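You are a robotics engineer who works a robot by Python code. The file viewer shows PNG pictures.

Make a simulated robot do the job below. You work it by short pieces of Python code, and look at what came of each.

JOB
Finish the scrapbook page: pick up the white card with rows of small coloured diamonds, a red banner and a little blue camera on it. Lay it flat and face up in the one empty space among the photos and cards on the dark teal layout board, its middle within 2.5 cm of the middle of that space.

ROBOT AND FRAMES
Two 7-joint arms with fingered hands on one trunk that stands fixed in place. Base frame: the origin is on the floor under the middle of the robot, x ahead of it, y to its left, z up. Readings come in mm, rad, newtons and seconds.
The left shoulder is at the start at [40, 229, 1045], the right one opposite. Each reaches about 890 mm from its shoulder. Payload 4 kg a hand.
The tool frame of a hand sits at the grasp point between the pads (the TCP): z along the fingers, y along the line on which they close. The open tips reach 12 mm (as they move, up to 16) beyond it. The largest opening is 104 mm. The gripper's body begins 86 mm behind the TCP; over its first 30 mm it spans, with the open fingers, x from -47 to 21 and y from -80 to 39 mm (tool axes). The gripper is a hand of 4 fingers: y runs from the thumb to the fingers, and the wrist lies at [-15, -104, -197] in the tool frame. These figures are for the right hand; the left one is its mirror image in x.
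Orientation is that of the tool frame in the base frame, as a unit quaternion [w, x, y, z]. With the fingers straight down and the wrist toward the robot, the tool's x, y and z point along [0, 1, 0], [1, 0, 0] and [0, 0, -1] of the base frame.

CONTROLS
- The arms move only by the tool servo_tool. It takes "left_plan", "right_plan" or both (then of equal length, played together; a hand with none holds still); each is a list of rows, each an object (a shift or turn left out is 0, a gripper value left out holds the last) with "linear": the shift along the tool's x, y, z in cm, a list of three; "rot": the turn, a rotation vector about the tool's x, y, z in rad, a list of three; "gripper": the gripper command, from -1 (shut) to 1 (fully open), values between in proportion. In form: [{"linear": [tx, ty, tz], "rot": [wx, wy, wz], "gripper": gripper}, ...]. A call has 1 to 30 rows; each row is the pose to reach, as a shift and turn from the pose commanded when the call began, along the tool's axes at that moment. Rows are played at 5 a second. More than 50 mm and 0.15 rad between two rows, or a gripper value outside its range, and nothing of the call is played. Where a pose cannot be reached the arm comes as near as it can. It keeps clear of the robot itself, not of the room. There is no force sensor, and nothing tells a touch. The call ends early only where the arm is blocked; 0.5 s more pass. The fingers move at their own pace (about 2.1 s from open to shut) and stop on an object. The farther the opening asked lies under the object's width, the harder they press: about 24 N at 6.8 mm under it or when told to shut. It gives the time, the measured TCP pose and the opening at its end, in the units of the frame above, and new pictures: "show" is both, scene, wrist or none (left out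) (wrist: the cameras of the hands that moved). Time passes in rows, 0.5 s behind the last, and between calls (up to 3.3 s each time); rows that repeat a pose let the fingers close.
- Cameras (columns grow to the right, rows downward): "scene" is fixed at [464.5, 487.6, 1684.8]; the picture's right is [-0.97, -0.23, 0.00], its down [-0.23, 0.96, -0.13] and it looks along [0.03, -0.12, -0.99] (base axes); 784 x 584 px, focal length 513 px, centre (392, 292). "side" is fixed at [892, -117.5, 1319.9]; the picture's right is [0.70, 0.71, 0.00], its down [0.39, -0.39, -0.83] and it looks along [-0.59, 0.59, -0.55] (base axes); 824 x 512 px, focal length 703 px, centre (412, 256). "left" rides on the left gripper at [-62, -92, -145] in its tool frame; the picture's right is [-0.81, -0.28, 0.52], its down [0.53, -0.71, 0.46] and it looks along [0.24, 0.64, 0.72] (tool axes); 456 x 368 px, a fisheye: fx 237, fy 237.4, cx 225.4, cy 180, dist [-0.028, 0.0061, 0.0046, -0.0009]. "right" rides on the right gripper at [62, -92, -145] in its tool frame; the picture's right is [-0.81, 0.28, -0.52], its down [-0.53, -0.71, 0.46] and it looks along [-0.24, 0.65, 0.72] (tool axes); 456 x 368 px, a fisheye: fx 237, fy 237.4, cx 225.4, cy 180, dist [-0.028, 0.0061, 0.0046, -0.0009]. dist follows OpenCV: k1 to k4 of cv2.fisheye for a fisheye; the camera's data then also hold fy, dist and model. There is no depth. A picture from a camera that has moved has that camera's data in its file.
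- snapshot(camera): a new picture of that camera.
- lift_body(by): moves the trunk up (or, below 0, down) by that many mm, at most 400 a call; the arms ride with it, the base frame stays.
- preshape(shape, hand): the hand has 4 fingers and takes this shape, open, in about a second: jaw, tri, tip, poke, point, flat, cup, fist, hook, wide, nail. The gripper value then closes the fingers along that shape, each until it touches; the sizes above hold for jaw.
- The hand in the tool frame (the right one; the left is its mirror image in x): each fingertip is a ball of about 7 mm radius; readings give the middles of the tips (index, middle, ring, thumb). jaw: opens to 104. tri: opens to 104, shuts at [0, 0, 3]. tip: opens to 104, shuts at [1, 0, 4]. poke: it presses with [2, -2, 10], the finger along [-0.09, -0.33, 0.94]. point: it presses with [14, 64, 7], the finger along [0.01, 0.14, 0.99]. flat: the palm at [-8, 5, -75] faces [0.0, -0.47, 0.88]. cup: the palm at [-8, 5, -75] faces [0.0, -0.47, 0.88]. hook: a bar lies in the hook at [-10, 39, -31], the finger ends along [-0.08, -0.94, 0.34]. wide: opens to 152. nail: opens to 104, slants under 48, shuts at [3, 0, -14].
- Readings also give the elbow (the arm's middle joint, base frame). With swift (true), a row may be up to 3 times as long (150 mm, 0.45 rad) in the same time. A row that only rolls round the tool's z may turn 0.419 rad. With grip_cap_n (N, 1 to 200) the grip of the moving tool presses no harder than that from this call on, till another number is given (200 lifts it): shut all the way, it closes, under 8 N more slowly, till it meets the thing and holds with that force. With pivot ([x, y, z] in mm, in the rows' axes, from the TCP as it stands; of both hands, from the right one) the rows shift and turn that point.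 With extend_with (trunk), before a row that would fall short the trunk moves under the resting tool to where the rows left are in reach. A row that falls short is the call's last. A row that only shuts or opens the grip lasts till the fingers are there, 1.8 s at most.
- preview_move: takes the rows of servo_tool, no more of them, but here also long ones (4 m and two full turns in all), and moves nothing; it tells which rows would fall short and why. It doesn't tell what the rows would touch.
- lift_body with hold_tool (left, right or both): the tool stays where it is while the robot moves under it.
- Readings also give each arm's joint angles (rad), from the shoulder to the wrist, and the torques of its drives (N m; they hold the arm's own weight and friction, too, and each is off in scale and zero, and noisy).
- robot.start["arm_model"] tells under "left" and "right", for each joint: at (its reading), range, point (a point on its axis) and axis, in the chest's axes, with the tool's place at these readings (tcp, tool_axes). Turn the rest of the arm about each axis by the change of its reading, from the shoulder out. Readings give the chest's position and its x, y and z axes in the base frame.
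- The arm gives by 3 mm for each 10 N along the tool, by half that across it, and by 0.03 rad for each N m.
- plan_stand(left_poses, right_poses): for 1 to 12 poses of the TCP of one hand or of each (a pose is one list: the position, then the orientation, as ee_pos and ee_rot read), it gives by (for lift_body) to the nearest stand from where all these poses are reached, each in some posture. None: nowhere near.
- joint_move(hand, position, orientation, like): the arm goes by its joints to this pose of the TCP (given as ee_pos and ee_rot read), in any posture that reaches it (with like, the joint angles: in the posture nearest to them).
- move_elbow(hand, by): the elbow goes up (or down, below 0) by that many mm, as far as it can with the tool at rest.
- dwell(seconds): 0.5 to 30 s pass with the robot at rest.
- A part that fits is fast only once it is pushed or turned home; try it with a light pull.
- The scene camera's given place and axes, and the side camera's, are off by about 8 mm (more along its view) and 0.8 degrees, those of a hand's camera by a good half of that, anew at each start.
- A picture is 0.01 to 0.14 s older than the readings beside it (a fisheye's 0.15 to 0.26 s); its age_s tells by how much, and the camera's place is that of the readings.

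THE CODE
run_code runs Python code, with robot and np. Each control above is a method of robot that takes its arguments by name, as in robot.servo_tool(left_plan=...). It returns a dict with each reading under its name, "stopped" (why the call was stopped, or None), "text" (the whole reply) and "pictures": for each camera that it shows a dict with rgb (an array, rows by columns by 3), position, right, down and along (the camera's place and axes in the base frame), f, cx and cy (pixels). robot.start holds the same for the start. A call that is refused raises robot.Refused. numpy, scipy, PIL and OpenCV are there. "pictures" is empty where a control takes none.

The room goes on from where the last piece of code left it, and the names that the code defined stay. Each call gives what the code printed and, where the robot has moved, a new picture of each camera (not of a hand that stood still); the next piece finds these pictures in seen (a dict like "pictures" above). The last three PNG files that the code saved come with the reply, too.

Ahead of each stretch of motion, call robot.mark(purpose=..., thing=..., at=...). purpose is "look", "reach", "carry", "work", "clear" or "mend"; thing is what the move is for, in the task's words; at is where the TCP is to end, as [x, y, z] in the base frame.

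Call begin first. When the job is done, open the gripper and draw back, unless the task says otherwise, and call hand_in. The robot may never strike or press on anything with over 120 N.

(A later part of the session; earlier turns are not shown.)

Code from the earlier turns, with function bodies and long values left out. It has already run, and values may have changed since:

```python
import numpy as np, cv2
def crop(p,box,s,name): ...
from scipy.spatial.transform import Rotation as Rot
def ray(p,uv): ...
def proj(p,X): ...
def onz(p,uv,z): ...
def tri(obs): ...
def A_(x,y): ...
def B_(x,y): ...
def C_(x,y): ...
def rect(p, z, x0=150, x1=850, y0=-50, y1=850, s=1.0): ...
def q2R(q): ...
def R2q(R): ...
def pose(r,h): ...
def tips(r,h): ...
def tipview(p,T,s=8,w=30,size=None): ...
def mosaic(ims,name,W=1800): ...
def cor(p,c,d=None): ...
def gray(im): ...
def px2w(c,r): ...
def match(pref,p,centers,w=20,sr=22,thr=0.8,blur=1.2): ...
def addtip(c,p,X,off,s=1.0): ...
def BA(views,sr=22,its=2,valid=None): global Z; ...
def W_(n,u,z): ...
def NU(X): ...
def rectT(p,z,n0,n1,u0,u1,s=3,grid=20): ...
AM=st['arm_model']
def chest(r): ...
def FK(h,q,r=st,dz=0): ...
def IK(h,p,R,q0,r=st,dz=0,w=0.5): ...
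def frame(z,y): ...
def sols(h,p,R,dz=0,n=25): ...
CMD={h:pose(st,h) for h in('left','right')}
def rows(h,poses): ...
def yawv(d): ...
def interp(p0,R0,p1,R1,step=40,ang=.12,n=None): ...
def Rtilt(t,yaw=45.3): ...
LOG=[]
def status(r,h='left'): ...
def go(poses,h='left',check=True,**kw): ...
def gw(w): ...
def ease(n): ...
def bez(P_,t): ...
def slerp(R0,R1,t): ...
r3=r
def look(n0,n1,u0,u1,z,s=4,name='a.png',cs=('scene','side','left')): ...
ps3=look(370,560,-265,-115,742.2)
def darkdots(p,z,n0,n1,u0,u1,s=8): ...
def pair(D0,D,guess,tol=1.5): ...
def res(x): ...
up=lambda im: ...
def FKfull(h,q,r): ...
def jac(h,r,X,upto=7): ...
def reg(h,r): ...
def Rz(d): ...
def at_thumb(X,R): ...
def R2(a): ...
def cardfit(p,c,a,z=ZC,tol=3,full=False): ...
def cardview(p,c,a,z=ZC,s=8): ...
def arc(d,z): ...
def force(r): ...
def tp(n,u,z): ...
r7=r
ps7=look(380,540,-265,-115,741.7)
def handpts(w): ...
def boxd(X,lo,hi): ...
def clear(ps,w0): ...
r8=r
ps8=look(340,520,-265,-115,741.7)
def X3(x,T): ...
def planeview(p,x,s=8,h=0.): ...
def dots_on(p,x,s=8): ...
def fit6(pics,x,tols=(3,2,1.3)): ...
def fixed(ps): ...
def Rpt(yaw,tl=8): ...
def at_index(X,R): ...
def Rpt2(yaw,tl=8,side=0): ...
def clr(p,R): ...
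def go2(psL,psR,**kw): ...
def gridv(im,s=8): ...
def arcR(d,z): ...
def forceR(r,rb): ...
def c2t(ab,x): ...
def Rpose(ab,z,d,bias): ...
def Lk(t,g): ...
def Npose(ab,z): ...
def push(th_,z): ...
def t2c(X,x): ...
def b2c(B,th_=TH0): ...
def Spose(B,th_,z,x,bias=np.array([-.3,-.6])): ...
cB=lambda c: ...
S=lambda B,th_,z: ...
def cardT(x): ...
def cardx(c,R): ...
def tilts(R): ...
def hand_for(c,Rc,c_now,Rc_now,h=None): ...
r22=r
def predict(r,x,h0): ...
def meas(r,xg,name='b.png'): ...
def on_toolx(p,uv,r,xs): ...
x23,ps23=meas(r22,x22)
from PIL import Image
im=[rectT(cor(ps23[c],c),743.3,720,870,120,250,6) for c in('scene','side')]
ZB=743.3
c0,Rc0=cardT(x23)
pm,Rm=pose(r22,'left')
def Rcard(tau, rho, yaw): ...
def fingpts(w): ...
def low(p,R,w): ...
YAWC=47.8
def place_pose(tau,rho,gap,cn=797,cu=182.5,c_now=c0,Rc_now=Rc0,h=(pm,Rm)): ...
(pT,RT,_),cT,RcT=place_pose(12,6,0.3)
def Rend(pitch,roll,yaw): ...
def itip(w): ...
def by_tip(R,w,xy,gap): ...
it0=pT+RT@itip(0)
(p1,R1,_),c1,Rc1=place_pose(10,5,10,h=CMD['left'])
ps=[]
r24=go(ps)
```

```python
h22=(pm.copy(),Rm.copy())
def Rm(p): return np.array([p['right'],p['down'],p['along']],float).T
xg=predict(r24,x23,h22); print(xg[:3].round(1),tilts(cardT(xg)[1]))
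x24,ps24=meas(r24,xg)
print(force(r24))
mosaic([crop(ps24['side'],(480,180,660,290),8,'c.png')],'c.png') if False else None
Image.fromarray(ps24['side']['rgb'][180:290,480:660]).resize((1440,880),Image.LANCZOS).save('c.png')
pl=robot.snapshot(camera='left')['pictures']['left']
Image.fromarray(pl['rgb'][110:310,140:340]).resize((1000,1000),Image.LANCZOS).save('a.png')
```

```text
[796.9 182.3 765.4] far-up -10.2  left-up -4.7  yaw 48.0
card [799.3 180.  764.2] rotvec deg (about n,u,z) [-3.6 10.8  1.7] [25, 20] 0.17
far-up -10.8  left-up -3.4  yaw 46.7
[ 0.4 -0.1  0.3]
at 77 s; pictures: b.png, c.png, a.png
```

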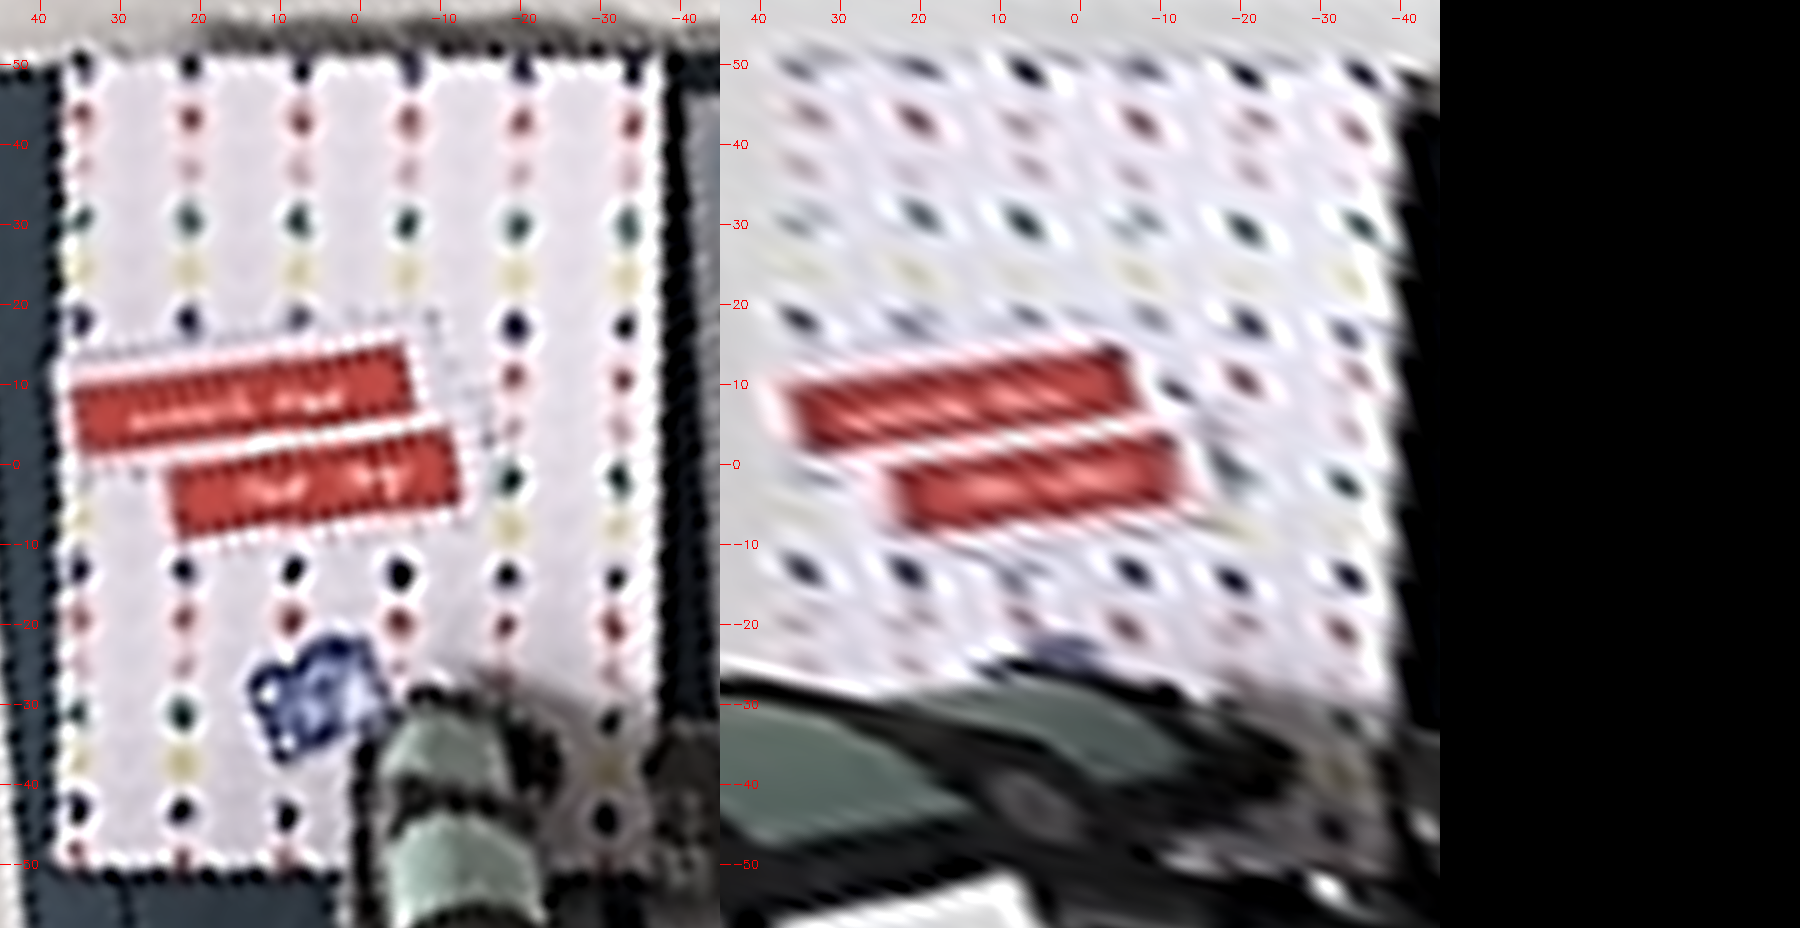

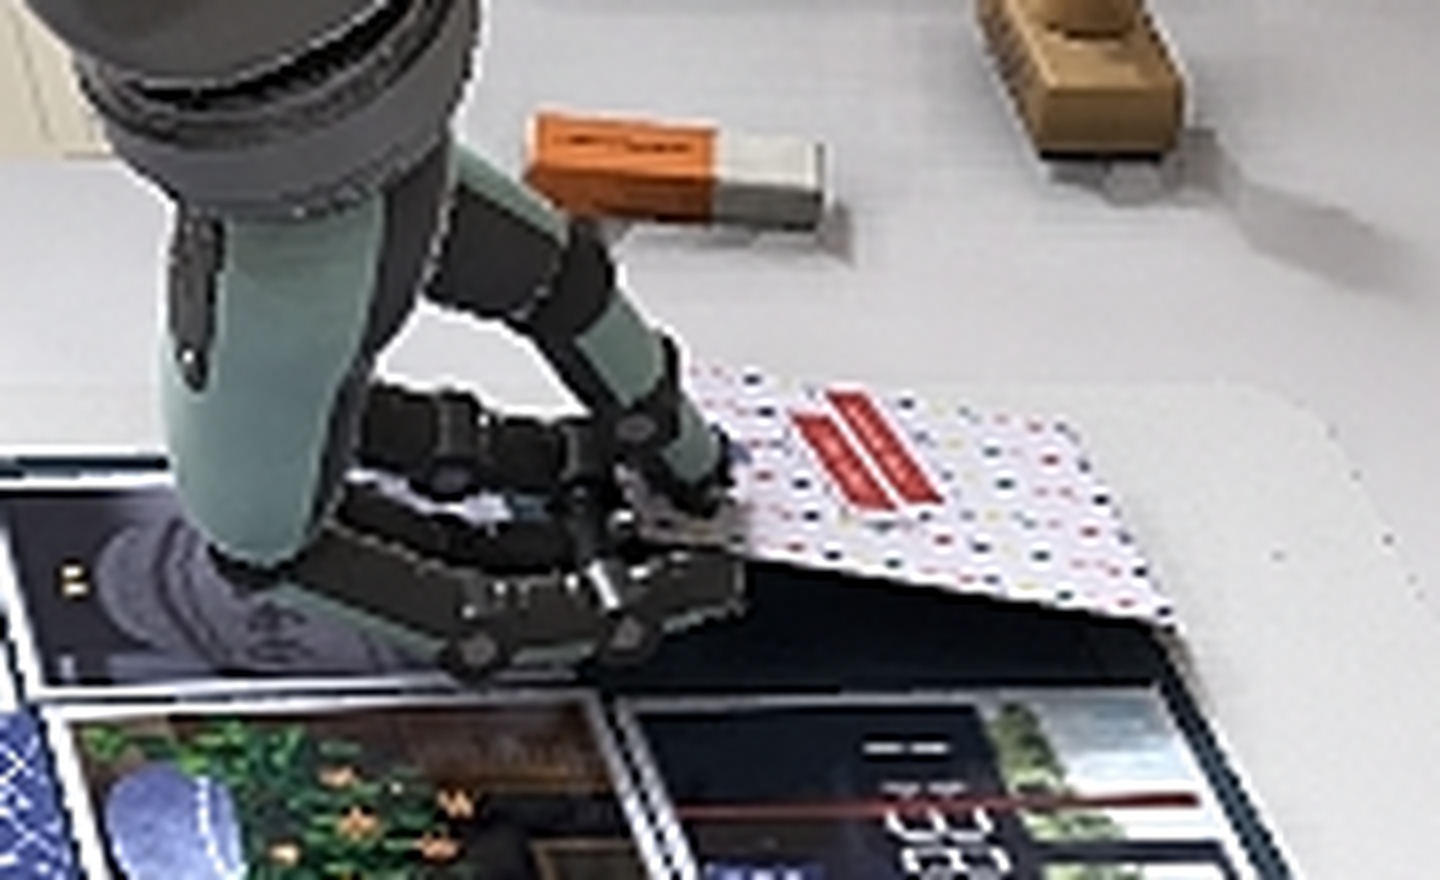

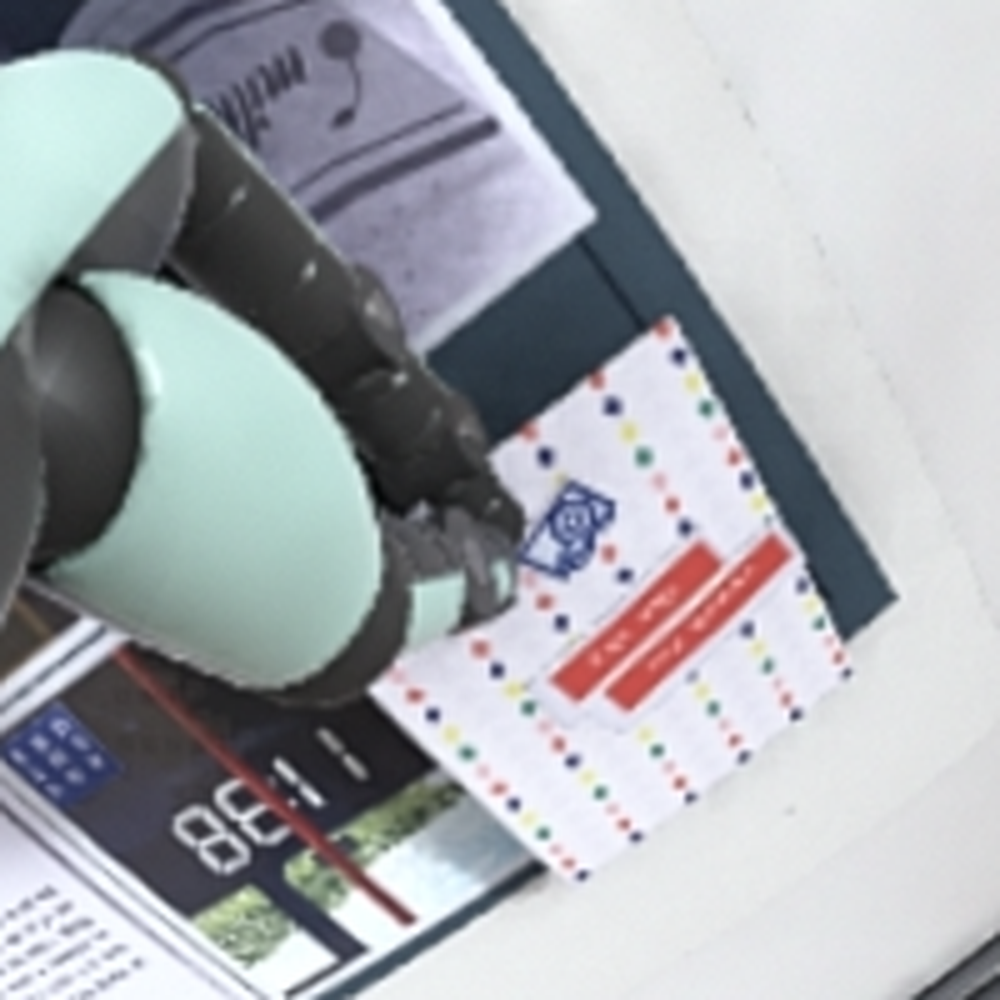

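```python
G=globals()
print([k for k,v in G.items() if isinstance(v,dict) and ('left' in v or 'side' in v) and isinstance(v.get('left',v.get('side')),dict) and 'rgb' in v.get('left',v.get('side'))])
for i,(r,c) in enumerate(LOG):
    print(i,r['time'],r['left_width'],list(r['pictures'].keys()),r['left_fingertips'],pose(r,'left')[1][2].round(2))
```

```text
['seen', 'P', 'S1', 'ps3', 'ps4', 'ps5', 'ps6', 'ps7', 'ps8', 'ps9', 'ps10', 'ps12', 'ps13', 'ps14', 'ps15', 'ps16', 'ps17', 'ps18', 'ps19', 'ps20', 'ps21', 'ps22', 'ps23', 'ps24']
0 6.4 30.1 [] [[-5.4, 22.5, 4.2], [10.9, 22.0, 4.2], [27.2, 23.7, 1.0], [0.4, -22.6, 3.1]] [ 0.01  0.   -1.  ]
1 7.6 30.8 [] [[-5.4, 22.5, 4.2], [10.9, 22.0, 4.2], [27.2, 23.7, 1.0], [0.4, -22.6, 3.1]] [-0.01  0.02 -1.  ]
2 10.5 30.6 [] [[-5.4, 22.5, 4.2], [10.9, 22.0, 4.2], [27.2, 23.7, 1.0], [1.2, -23.5, 2.9]] [-0.01  0.02 -1.  ]
3 12.8 90.8 [] [[-5.5, 52.6, 3.8], [11.1, 52.0, 4.7], [27.9, 52.6, -0.4], [0.3, -53.0, 3.3]] [-0.01  0.1  -1.  ]
4 16.2 90.8 [] [[-5.5, 52.6, 3.8], [11.1, 52.0, 4.7], [27.9, 52.6, -0.4], [0.3, -53.0, 3.3]] [-0.01  0.1  -1.  ]
5 18.1 103.1 [] [[-6.7, 57.3, 1.9], [10.5, 58.6, 4.2], [28.1, 61.0, -0.2], [1.5, -60.3, 2.4]] [-0.    0.07 -1.  ]
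6 19.9 97.7 [] [[-6.7, 57.3, 1.9], [10.5, 58.6, 4.2], [28.1, 61.0, -0.2], [-1.2, -59.1, 1.9]] [-0.    0.07 -1.  ]
7 30.2 34.0 [] [[-6.7, 22.6, 3.6], [10.5, 23.1, 3.2], [27.5, 23.3, 1.1], [0.1, -24.5, 3.1]] [ 0. -1. -0.]
8 34.0 0.0 [] [[-6.0, 3.4, 4.0], [11.1, 4.3, 2.4], [26.9, 2.1, -0.3], [0.5, -6.5, 2.1]] [ 0.01 -1.   -0.  ]
9 46.2 0.0 [] [[-6.5, 4.9, 4.2], [11.1, 4.3, 2.4], [28.6, 1.6, 0.9], [0.0, -6.7, 2.8]] [-0.07 -0.99 -0.11]
10 48.3 0.5 [] [[-6.5, 4.9, 4.2], [11.1, 4.3, 2.4], [27.8, 1.9, 0.1], [-0.4, -7.1, 2.8]] [-0.07 -0.99 -0.11]
11 51.5 0.1 [] [[-6.5, 4.9, 4.2], [8.9, 3.0, 2.8], [27.8, 1.9, 0.1], [0.6, -8.1, 2.2]] [-0.08 -0.99 -0.11]
12 59.2 0.1 [] [[-6.2, 4.2, 4.4], [11.1, 3.9, 4.9], [27.9, 1.0, 0.6], [-0.3, -6.3, 1.8]] [-0.12 -0.98 -0.13]
13 64.3 0.1 [] [[-5.6, 3.5, 3.8], [10.5, 3.1, 2.9], [28.4, 0.7, -0.2], [-0.5, -4.0, 1.3]] [-0.12 -0.98 -0.14]
14 65.9 0.1 [] [[-5.4, 2.9, 3.9], [10.6, 2.7, 3.0], [28.4, 0.7, -0.2], [0.8, -3.5, 1.8]] [-0.12 -0.98 -0.14]
15 67.4 0.1 [] [[-4.8, 4.6, 3.4], [10.6, 2.7, 3.0], [28.2, -0.4, 0.2], [-1.2, -4.2, 1.6]] [-0.12 -0.98 -0.14]
16 72.8 0.1 [] [[-6.3, 6.5, 5.2], [9.8, 2.7, 2.8], [26.3, -2.1, -1.5], [-2.7, -1.4, 1.8]] [-0.3  -0.92 -0.26]
17 77.0 0.1 [] [[-7.1, 5.0, 4.1], [9.8, 2.7, 2.8], [28.3, -1.6, -0.4], [-1.8, -2.1, 1.1]] [-0.24 -0.84 -0.49]
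at 77 s; pictures: none, as the robot has not moved
```

```python
print([(k,round(G[k]['time'],1),G[k].get('left_width')) for k in G if k.startswith('r') and k[1:].isdigit() and isinstance(G[k],dict)])
def toolview(pic,r,xp,s=6,y0=-70,y1=90,z0=-100,z1=25):
    p,R=pose(r,'left')
    zz,yy=np.meshgrid(np.arange(z0,z1,1/s),np.arange(y0,y1,1/s))
    X=p+np.stack([np.full(zz.size,xp),yy.ravel(),zz.ravel()],1)@R.T
    uv=proj(pic,X).astype(np.float32)
    im=cv2.remap(pic['rgb'],uv[:,0].reshape(zz.shape),uv[:,1].reshape(zz.shape),cv2.INTER_CUBIC)
    im=(255*(im/255.)**.6).astype(np.uint8).copy()
    for z in range(z0,z1,10):
        cv2.putText(im,str(z),(int((z-z0)*s)-10,14),0,.4,(255,0,0),1)
        for y in range(y0,y1,10): cv2.circle(im,(int((z-z0)*s),int((y-y0)*s)),1,(255,0,0),-1)
    for y in range(y0,y1,10): cv2.putText(im,str(y),(2,int((y-y0)*s)+4),0,.4,(255,0,0),1)
    return im
for k in('ps8','ps9','ps10','ps12'): print(k,list(G[k].keys()),[ (c,G[k][c].get('time')) for c in G[k]])
print(ps24['side'].keys())
```

```text
[('r1', 6.4, 30.1), ('r2', 7.6, 30.8), ('r3', 10.5, 30.6), ('r4', 12.8, 90.8), ('r5', 16.2, 90.8), ('r6', 18.1, 103.1), ('r7', 19.9, 97.7), ('r8', 30.2, 34.0), ('r9', 34.0, 0.0), ('r10', 35.7, 0.0), ('r11', 41.2, 0.0), ('r12', 42.9, 0.0), ('r13', 46.2, 0.0), ('r14', 48.3, 0.5), ('r15', 51.5, 0.1), ('r16', 54.2, 0.1), ('r17', 59.2, 0.1), ('r18', 61.4, 0.1), ('r19', 64.3, 0.1), ('r20', 65.9, 0.1), ('r21', 69.9, 0.1), ('r22', 72.8, 0.1), ('r24', 77.0, 0.1)]
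ps8 ['scene', 'side', 'left'] [('scene', None), ('side', None), ('left', None)]
ps9 ['scene', 'side', 'left'] [('scene', None), ('side', None), ('left', None)]
ps10 ['scene', 'side'] [('scene', None), ('side', None)]
ps12 ['scene', 'side', 'right'] [('scene', None), ('side', None), ('right', None)]
dict_keys(['position', 'right', 'down', 'along', 'f', 'cx', 'cy', 'age_s', 'rgb'])
at 77 s; pictures: none, as the robot has not moved
```

```python
mosaic([toolview(cor(ps8['side'],'side'),r8,35),toolview(cor(ps24['side'],'side'),r24,35)],'a.png')
pl24=robot.snapshot(camera='left')['pictures']['left']
mosaic([toolview(cor(ps8['left'],'left'),r8,-13),toolview(cor(pl24,'left'),r24,-13)],'b.png')
mosaic([toolview(cor(ps7['left'],'left'),r7,-13),toolview(cor(ps3['left'],'left'),r3,-13)],'c.png')
```

```text
at 77 s; pictures: a.png, b.png, c.png
```

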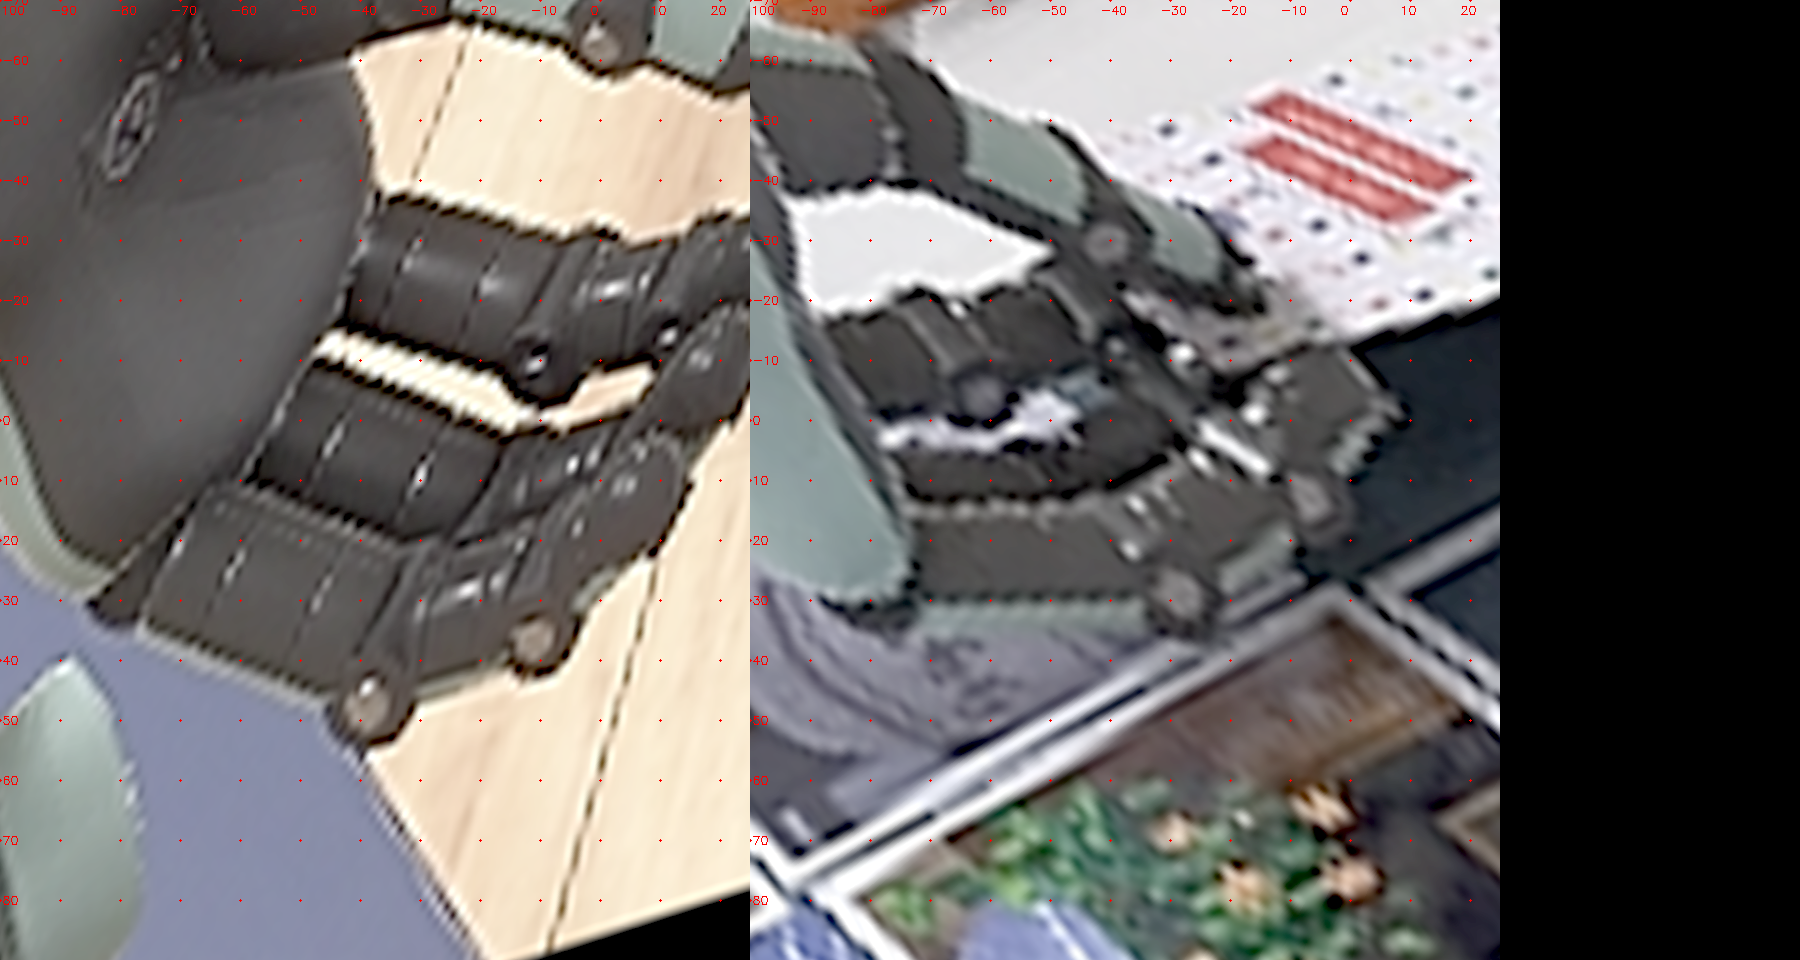

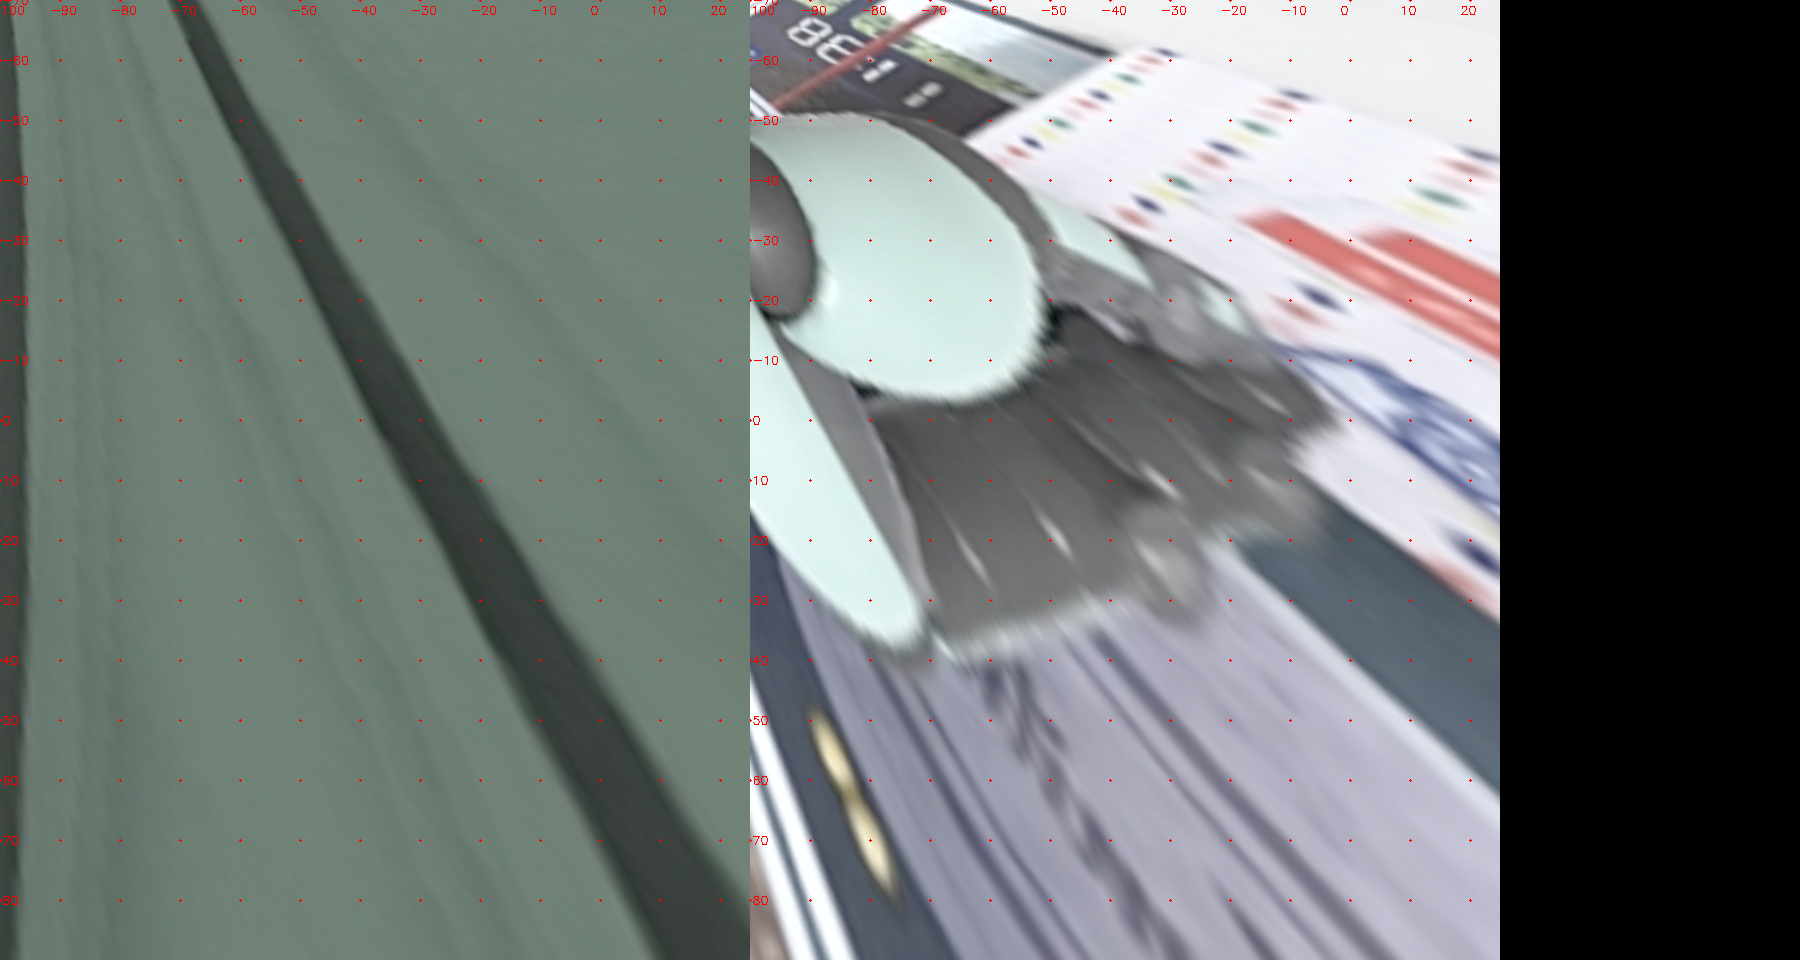

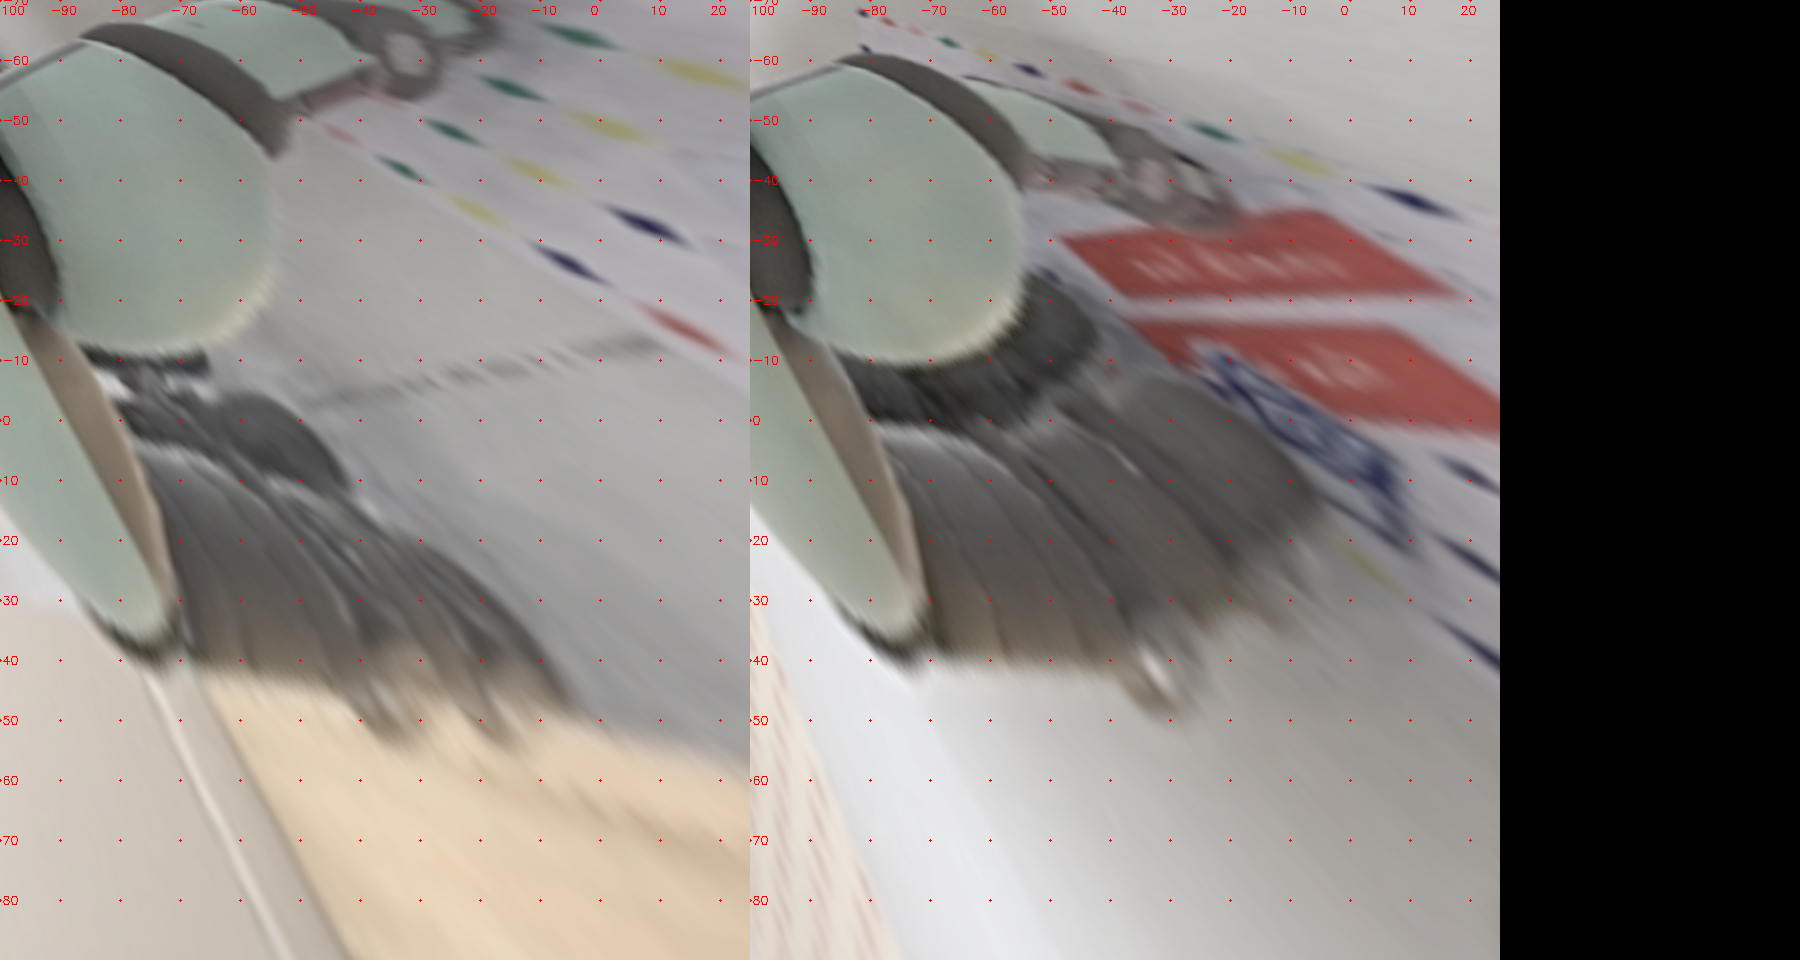

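```python
OFF=(pose(r24,'left')[0]-CMD['left'][0])+W_(2.4,-2.3,-1.0)
def fshape(ty):
    # tip y -> DIP(y,z), PIP(y,z) of a finger whose tip has z=0
    T=[-1.6,23.3,60]
    return (np.interp(ty,T,[13,35,65]),np.interp(ty,T,[-7,-10,-15])),(np.interp(ty,T,[29,45,62]),np.interp(ty,T,[-31,-37,-42]))
def low2(p,R,tys):
    v=R[2]; out=[]
    for nm,(xc,dz),ty in zip('imr',((-6,3.5),(11,3.5),(28,0)),tys):
        D,Pp=fshape(ty)
        out.append((p[2]+v@[xc,ty,dz]-8.5,nm+'tip'))
        for x in(xc-8,xc+8):
            out.append((p[2]+v@[x,D[0],D[1]+dz]-8.3*np.sqrt(1-v[0]**2),nm+'dip'))
            out.append((p[2]+v@[x,Pp[0],Pp[1]+dz]-8.5*np.sqrt(1-v[0]**2),nm+'pip'))
            out.append((p[2]+v@[x,31,-76]-10,nm+'mcp'))
    z,nm=min(out); return round(z-ZB,1),nm
LOADED=(5,2.7,-1.6); CAP=(4.9,4.3,2)
def free(w): return (7+w/2,7+w/2,8+w/2)
c24,Rc24=cardT(x24); h24=CMD['left']
print('now',low2(h24[0]+OFF,h24[1],LOADED))
for tau,rho in[(12,5),(12.5,5),(13,4),(13,5),(12,6.5)]:
    (p,R,_),c,Rc=place_pose(tau,rho,0,cn=795.5,cu=182.5,c_now=c24,Rc_now=Rc24,h=h24)
    print(tau,rho,round(np.degrees(np.arccos(Rc[2,2])),1),NU(p+OFF).round(1),R[2].round(2),low2(p+OFF,R,LOADED),low2(p+OFF,R,CAP),low2(p+OFF,R,free(0)),'pinch z',(c+Rc@[-37.6,-11,0])[2]-ZB)
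def support(p,R,w):
    it=p+R@[-6,7+w/2,4]; return np.degrees(np.arcsin((it[2]+7.3-ZB)/89))
for pitch in(36,40,44,48,52,56,60):
  for w in(0,16,40,100):
    R=Rend(pitch,4,YAWC+3); p=np.array([0,0,780.]); p[2]-=low2(p,R,free(w))[0]-1.5
    print((pitch,w,round(p[2]-ZB,1),round(support(p,R,w),1),low2(p,R,free(w))[1]),end=' ')
  print()
```

```text
now (np.float64(4.9), 'rpip')
12 5 13.0 [759.5 166.8 768.6] [-0.22 -0.83 -0.51] (np.float64(0.8), 'rpip') (np.float64(-0.7), 'rpip') (np.float64(-4.4), 'rdip') pinch z 22.59828365873443
12.5 5 13.4 [759.7 166.8 769.4] [-0.22 -0.83 -0.52] (np.float64(1.9), 'rpip') (np.float64(0.4), 'rpip') (np.float64(-3.4), 'rdip') pinch z 23.345950173379265
13 4 13.6 [759.9 166.7 769.3] [-0.24 -0.82 -0.52] (np.float64(1.6), 'rpip') (np.float64(0.1), 'rdip') (np.float64(-3.9), 'rdip') pinch z 23.26112578708785
13 5 13.9 [759.9 166.8 770.2] [-0.22 -0.82 -0.52] (np.float64(2.9), 'mdip') (np.float64(1.5), 'rdip') (np.float64(-2.5), 'rdip') pinch z 24.091838803531004
12 6.5 13.6 [759.5 167.  769.9] [-0.19 -0.84 -0.51] (np.float64(2.6), 'mpip') (np.float64(1.4), 'rpip') (np.float64(-2.3), 'rdip') pinch z 23.846718951632738
(36, 0, np.float64(25.1), np.float64(16.2), 'mdip') (36, 16, np.float64(30.2), np.float64(15.3), 'mdip') (36, 40, np.float64(37.7), np.float64(13.8), 'mdip') (36, 100, np.float64(58.8), np.float64(11.8), 'mtip') 
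(40, 0, np.float64(23.9), np.float64(15.4), 'mdip') (40, 16, np.float64(28.7), np.float64(14.6), 'mdip') (40, 40, np.float64(35.7), np.float64(13.1), 'mdip') (40, 100, np.float64(56.6), np.float64(11.8), 'mtip') 
(44, 0, np.float64(22.7), np.float64(14.7), 'mdip') (44, 16, np.float64(27.1), np.float64(13.8), 'mdip') (44, 40, np.float64(33.5), np.float64(12.4), 'mdip') (44, 100, np.float64(54.1), np.float64(11.8), 'mtip') 
(48, 0, np.float64(21.5), np.float64(14.0), 'mdip') (48, 16, np.float64(25.5), np.float64(13.1), 'mdip') (48, 40, np.float64(31.4), np.float64(11.8), 'mtip') (48, 100, np.float64(51.4), np.float64(11.7), 'mtip') 
(52, 0, np.float64(20.2), np.float64(13.3), 'mdip') (52, 16, np.float64(23.8), np.float64(12.4), 'mdip') (52, 40, np.float64(30.1), np.float64(11.7), 'mtip') (52, 100, np.float64(48.5), np.float64(11.7), 'mtip') 
(56, 0, np.float64(18.8), np.float64(12.5), 'mdip') (56, 16, np.float64(22.0), np.float64(11.7), 'mtip') (56, 40, np.float64(28.7), np.float64(11.7), 'mtip') (56, 100, np.float64(45.5), np.float64(11.7), 'mtip') 
(60, 0, np.float64(17.5), np.float64(11.8), 'mdip') (60, 16, np.float64(21.3), np.float64(11.7), 'mtip') (60, 40, np.float64(27.3), np.float64(11.7), 'mtip') (60, 100, np.float64(42.2), np.float64(11.7), 'mtip')
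at 77 s; pictures: none, as the robot has not moved
```

```python
(pA,RA,_),cA,RcA=place_pose(12.5,4.5,0,cn=795.5,cu=182.5,c_now=c24,Rc_now=Rc24,h=h24)
PIN=np.array([-1.6,1.8,3.0]); pinA=pA+RA@PIN
left_axis=yawv(YAWC+90)
RA2=Rot.from_rotvec(np.radians(3.5)*left_axis).as_matrix()@RA
ps=[]
for t in(.2,.45,.7,.9,1.0):
    R=slerp(h24[1],RA,t); pin=(1-t)*(h24[0]+h24[1]@PIN)+t*pinA; ps.append((pin-R@PIN,R,-1))
for t in(.5,1):
    R=slerp(RA,RA2,t); ps.append((pinA-R@PIN,R,-1))
print([low2(p+OFF,R,LOADED) for p,R,_ in ps],low2(ps[-1][0]+OFF,RA2,CAP),RA2[2].round(2))
robot.mark(purpose='carry',thing='white card with diamonds, red banner and blue camera',at=ps[-1][0].round(0).tolist())
r25=go(ps)
x25,ps25=meas(r25,cardx(cA,RcA)); print(force(r25))
c25,Rc25=cardT(x25); print('corners',[NU(c25+Rc25@[a,b,0]).round(1).tolist() for a,b in[(51,38),(51,-38),(-51,38),(-51,-38)]])
Image.fromarray(ps25['side']['rgb'][180:290,480:660]).resize((1440,880),Image.LANCZOS).save('c.png')
```

```text
[(np.float64(4.2), 'rpip'), (np.float64(3.3), 'rpip'), (np.float64(2.3), 'rpip'), (np.float64(1.6), 'rpip'), (np.float64(1.2), 'rpip'), (np.float64(1.9), 'mdip'), (np.float64(2.3), 'mdip')] (np.float64(0.8), 'rdip') [-0.23 -0.79 -0.56]
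t 78.7 stopped None | tcp nu [759.1 169.1 770. ] meas-cmd [ 1.7   0.47 -1.87] rot [-0.0025  0.0013  0.0017] w 0.1
 q [0.85, 1.382, -1.414, 1.538, 1.012, -1.082, -1.915] elbow [112.7, 559.5, 1137.2] chest [15.5, 0.0, 1194.1]
 tau [9.83, 11.32, 8.54, -1.28, -0.27, -0.41, 0.09]
 tips tool [[-7.1, 5.0, 4.1], [9.8, 2.7, 2.8], [27.9, -0.9, -0.5], [-1.5, -3.3, 1.5]]
 tips nu [[759.0, 177.4, 765.3], [760.4, 160.5, 764.0], [761.2, 141.7, 764.6], [762.2, 170.3, 772.1]]
card [797.5 183.  757.4] rotvec deg (about n,u,z) [-3.6 14.1  3.4] [23, 14] 0.16
far-up -14.2  left-up -3.1  yaw 48.3
[ 1.5  0.2 -1. ]
corners [[844.4, 223.5, 742.9], [849.4, 147.8, 747.0], [745.6, 218.3, 767.8], [750.7, 142.6, 771.9]]
at 79 s; pictures: scene, left, side, b.png, c.png
```

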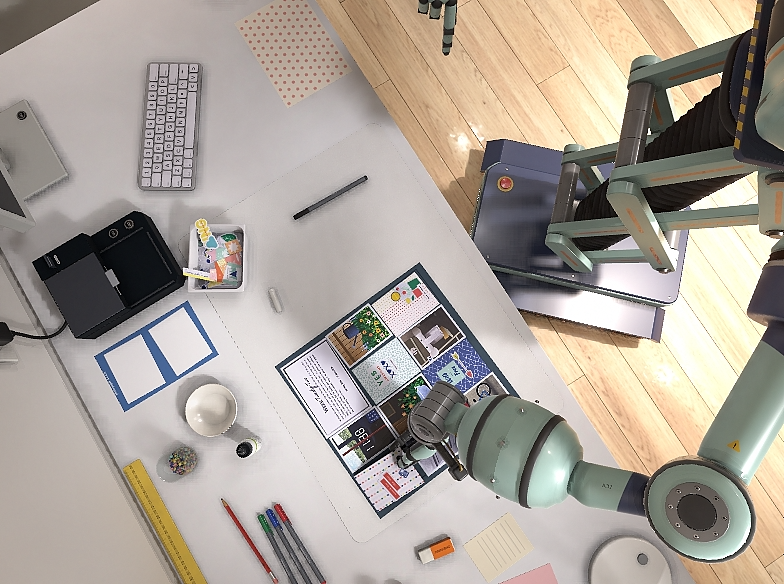

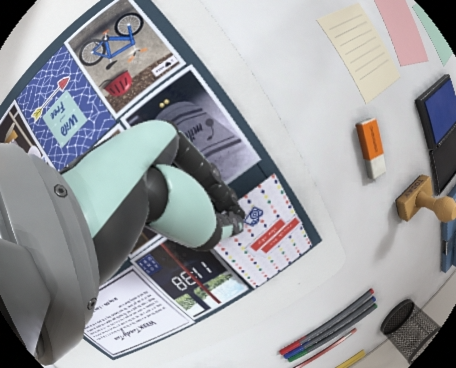

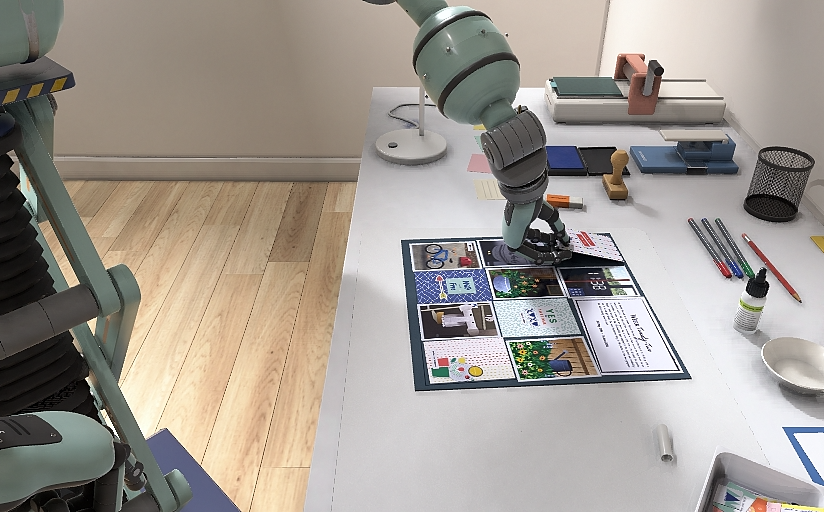

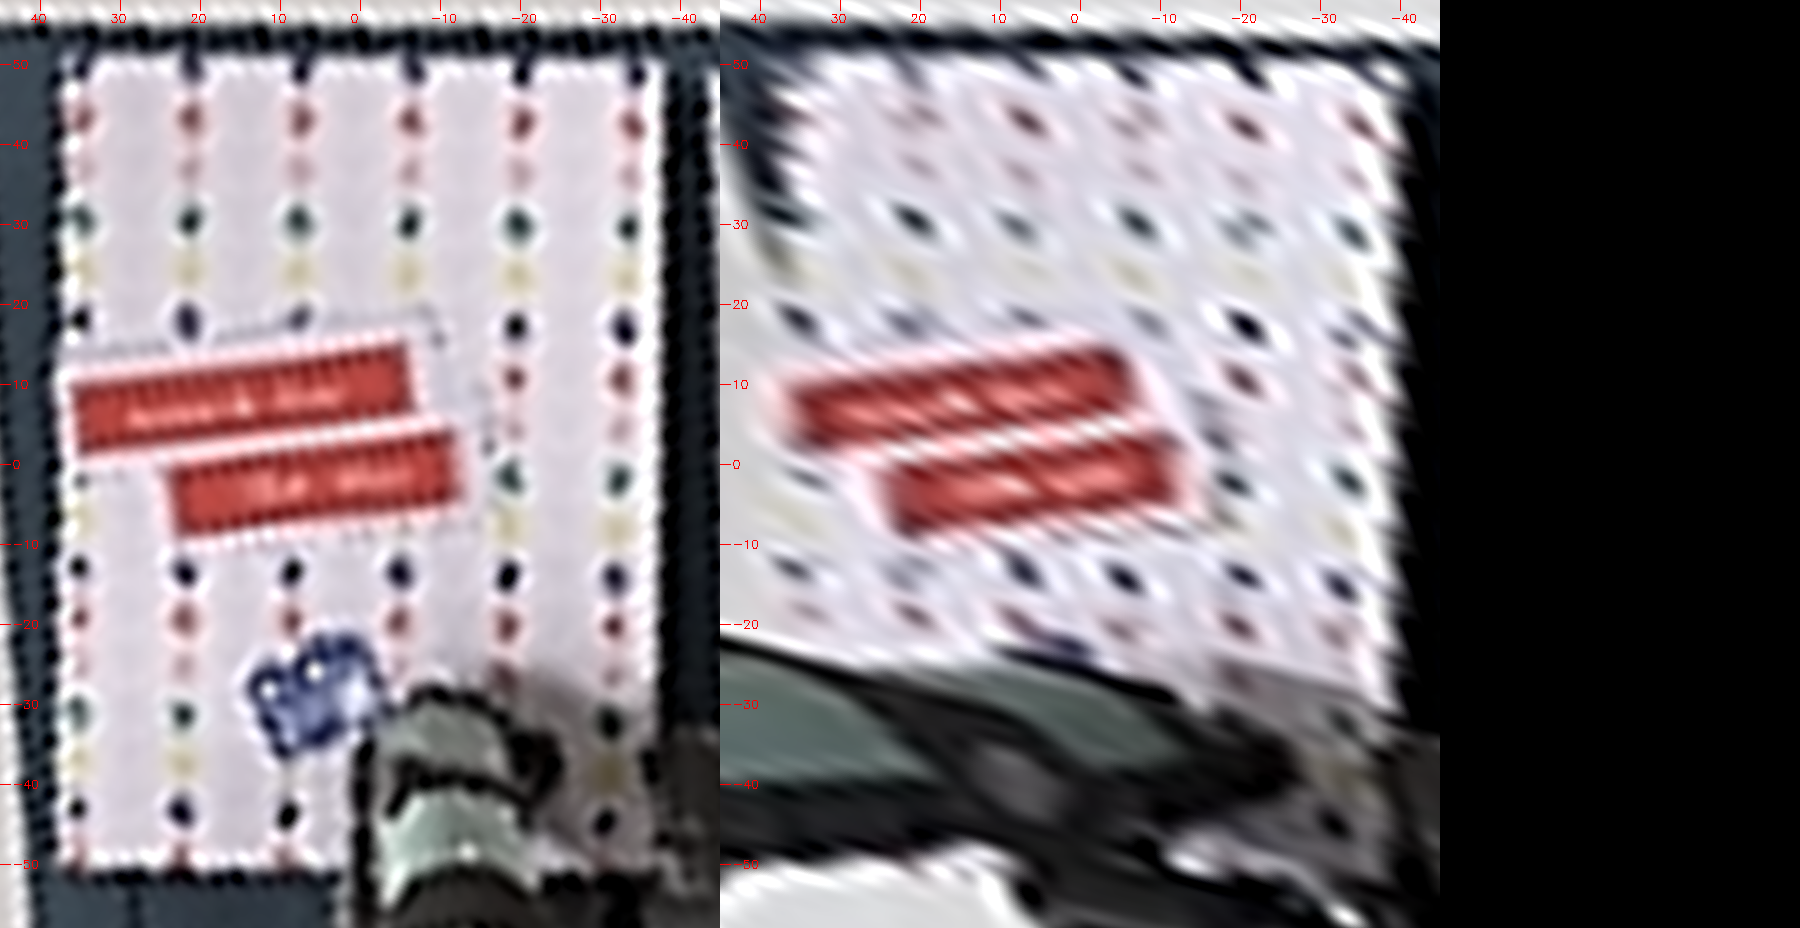

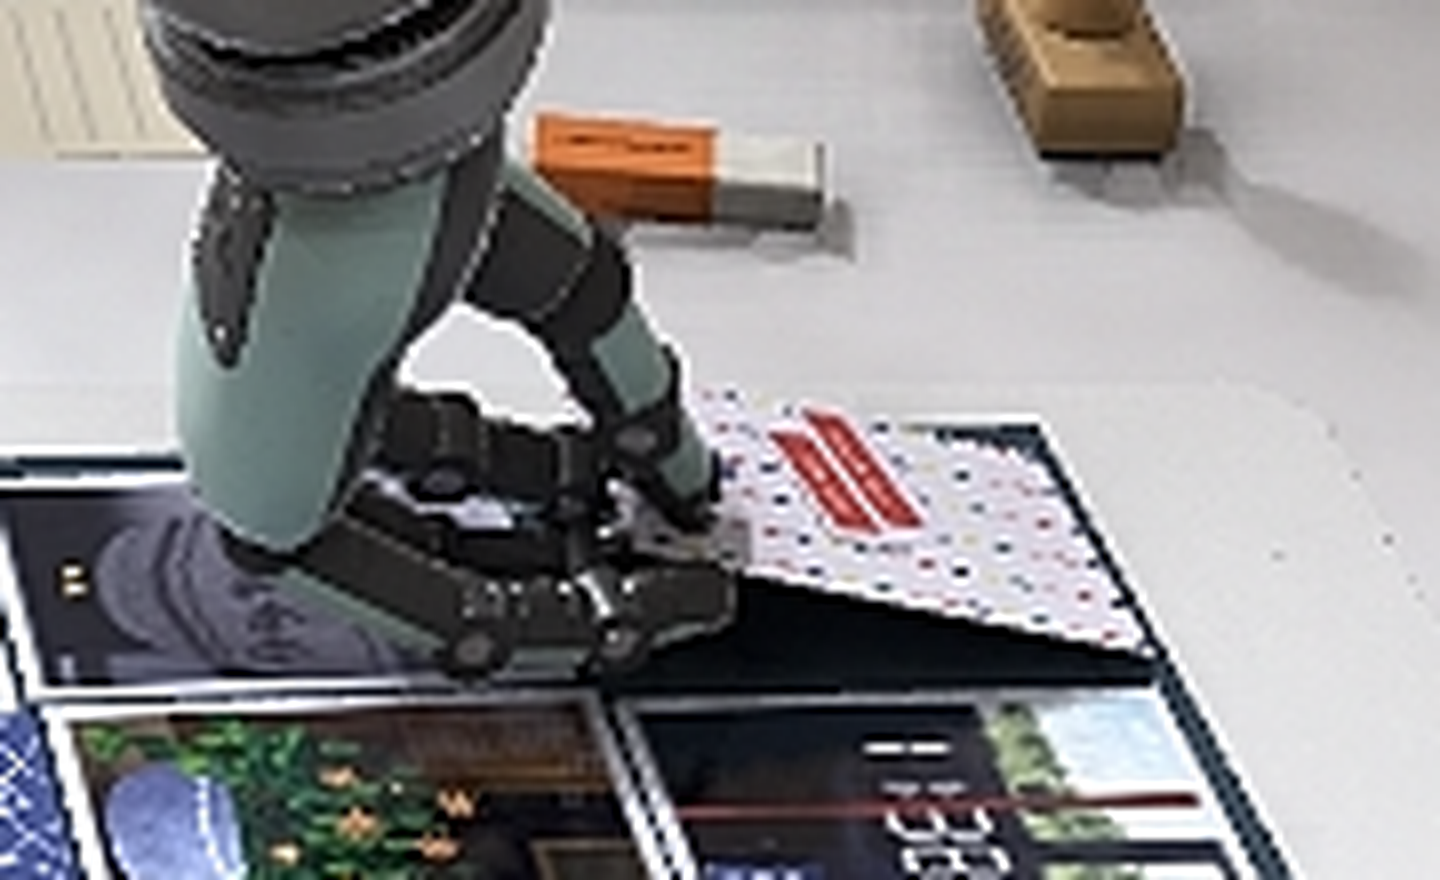

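```python
OFF=(pose(r25,'left')[0]-CMD['left'][0])+W_(2.4,-2.3,-1.0)
p0,R0=CMD['left']; pin0=p0+R0@PIN
YH=YAWC+1
print('now',R0[2].round(2),[ (y,np.degrees(Rot.from_matrix(Rend(34.5,13.3,y)@R0.T).as_rotvec()).round(1).tolist()) for y in(46,48,50,52)])
def zfit(p,R,tys,gap):
    p=p.copy(); p[2]-=low2(p+OFF,R,tys)[0]-gap; return p
RB1=Rend(49,8,YH); RB2=Rend(52,4.5,YH); RB3=Rend(55,4.5,YH)
pB1=zfit(pin0-RB1@PIN,RB1,free(0),0.0); pinB=pB1+RB1@PIN
ps=[];info=[]
for t in(.15,.38,.62,.83,1):
    R=slerp(R0,RB1,t); pin=pin0+(pinB-pin0)*t; ps.append((pin-R@PIN,R,-1)); info.append((low2(ps[-1][0]+OFF,R,LOADED),round((pin+OFF)[2]-ZB,1)))
itB=pB1+RB1@[-6.5,5,4]; d=yawv(YAWC)
for R,w,back in[(slerp(RB1,RB2,.6),5,.5),(RB2,5,1.0),(slerp(RB2,RB3,.25),10,1.4),(slerp(RB2,RB3,.5),15,1.8),(slerp(RB2,RB3,.75),20,2.2),(RB3,25,2.6)]:
    p=zfit(itB-back*d-R@itip(w),R,free(w),1.2 if w<10 else 2.0); ps.append((p,R,gw(w))); info.append((low2(p+OFF,R,free(w)),round(support(p+OFF,R,w),1)))
for (p,R,g),i in zip(ps,info): print(NU(p).round(1),R[2].round(2),round(g,2),i)
print(robot.preview_move(left_plan=rows('left',ps))['text']); psB=ps
```

```text
now [-0.23 -0.79 -0.56] [(46, [0.7, -0.6, -3.5]), (48, [0.7, -0.5, -1.5]), (50, [0.8, -0.5, 0.5]), (52, [0.8, -0.5, 2.5])]
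[757.5 168.6 771.2] [-0.22 -0.77 -0.59] -1 ((np.float64(2.2), 'mdip'), np.float64(22.2))
[757.7 168.7 770.2] [-0.2  -0.74 -0.64] -1 ((np.float64(2.2), 'mdip'), np.float64(21.0))
[757.9 168.8 769.1] [-0.17 -0.71 -0.68] -1 ((np.float64(2.2), 'mdip'), np.float64(19.8))
[758.1 168.8 768.1] [-0.15 -0.68 -0.72] -1 ((np.float64(2.3), 'mdip'), np.float64(18.8))
[758.2 168.9 767.3] [-0.14 -0.65 -0.75] -1 ((np.float64(2.4), 'mdip'), np.float64(17.9))
[761.3 169.5 768.2] [-0.1  -0.63 -0.77] -0.9 ((np.float64(1.2), 'mdip'), np.float64(13.6))
[761.  169.7 767.4] [-0.08 -0.61 -0.79] -0.9 ((np.float64(1.2), 'mdip'), np.float64(13.0))
[762.7 169.7 768.9] [-0.08 -0.6  -0.79] -0.81 ((np.float64(2.0), 'mdip'), np.float64(13.1))
[764.5 169.7 769.7] [-0.08 -0.59 -0.8 ] -0.71 ((np.float64(2.0), 'mdip'), np.float64(12.7))
[766.3 169.7 770.4] [-0.08 -0.58 -0.81] -0.62 ((np.float64(2.0), 'mdip'), np.float64(12.3))
[768.1 169.7 771.5] [-0.08 -0.57 -0.82] -0.52 ((np.float64(2.0), 'mtip'), np.float64(12.1))
every row is in reach
left fingertips at the last pose, as now bent (base frame): [[414.0, 669.0, 764.0], [427.0, 659.0, 765.0], [442.0, 648.0, 768.0], [421.0, 669.0, 771.0]]
at 79 s; pictures: scene, side
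```

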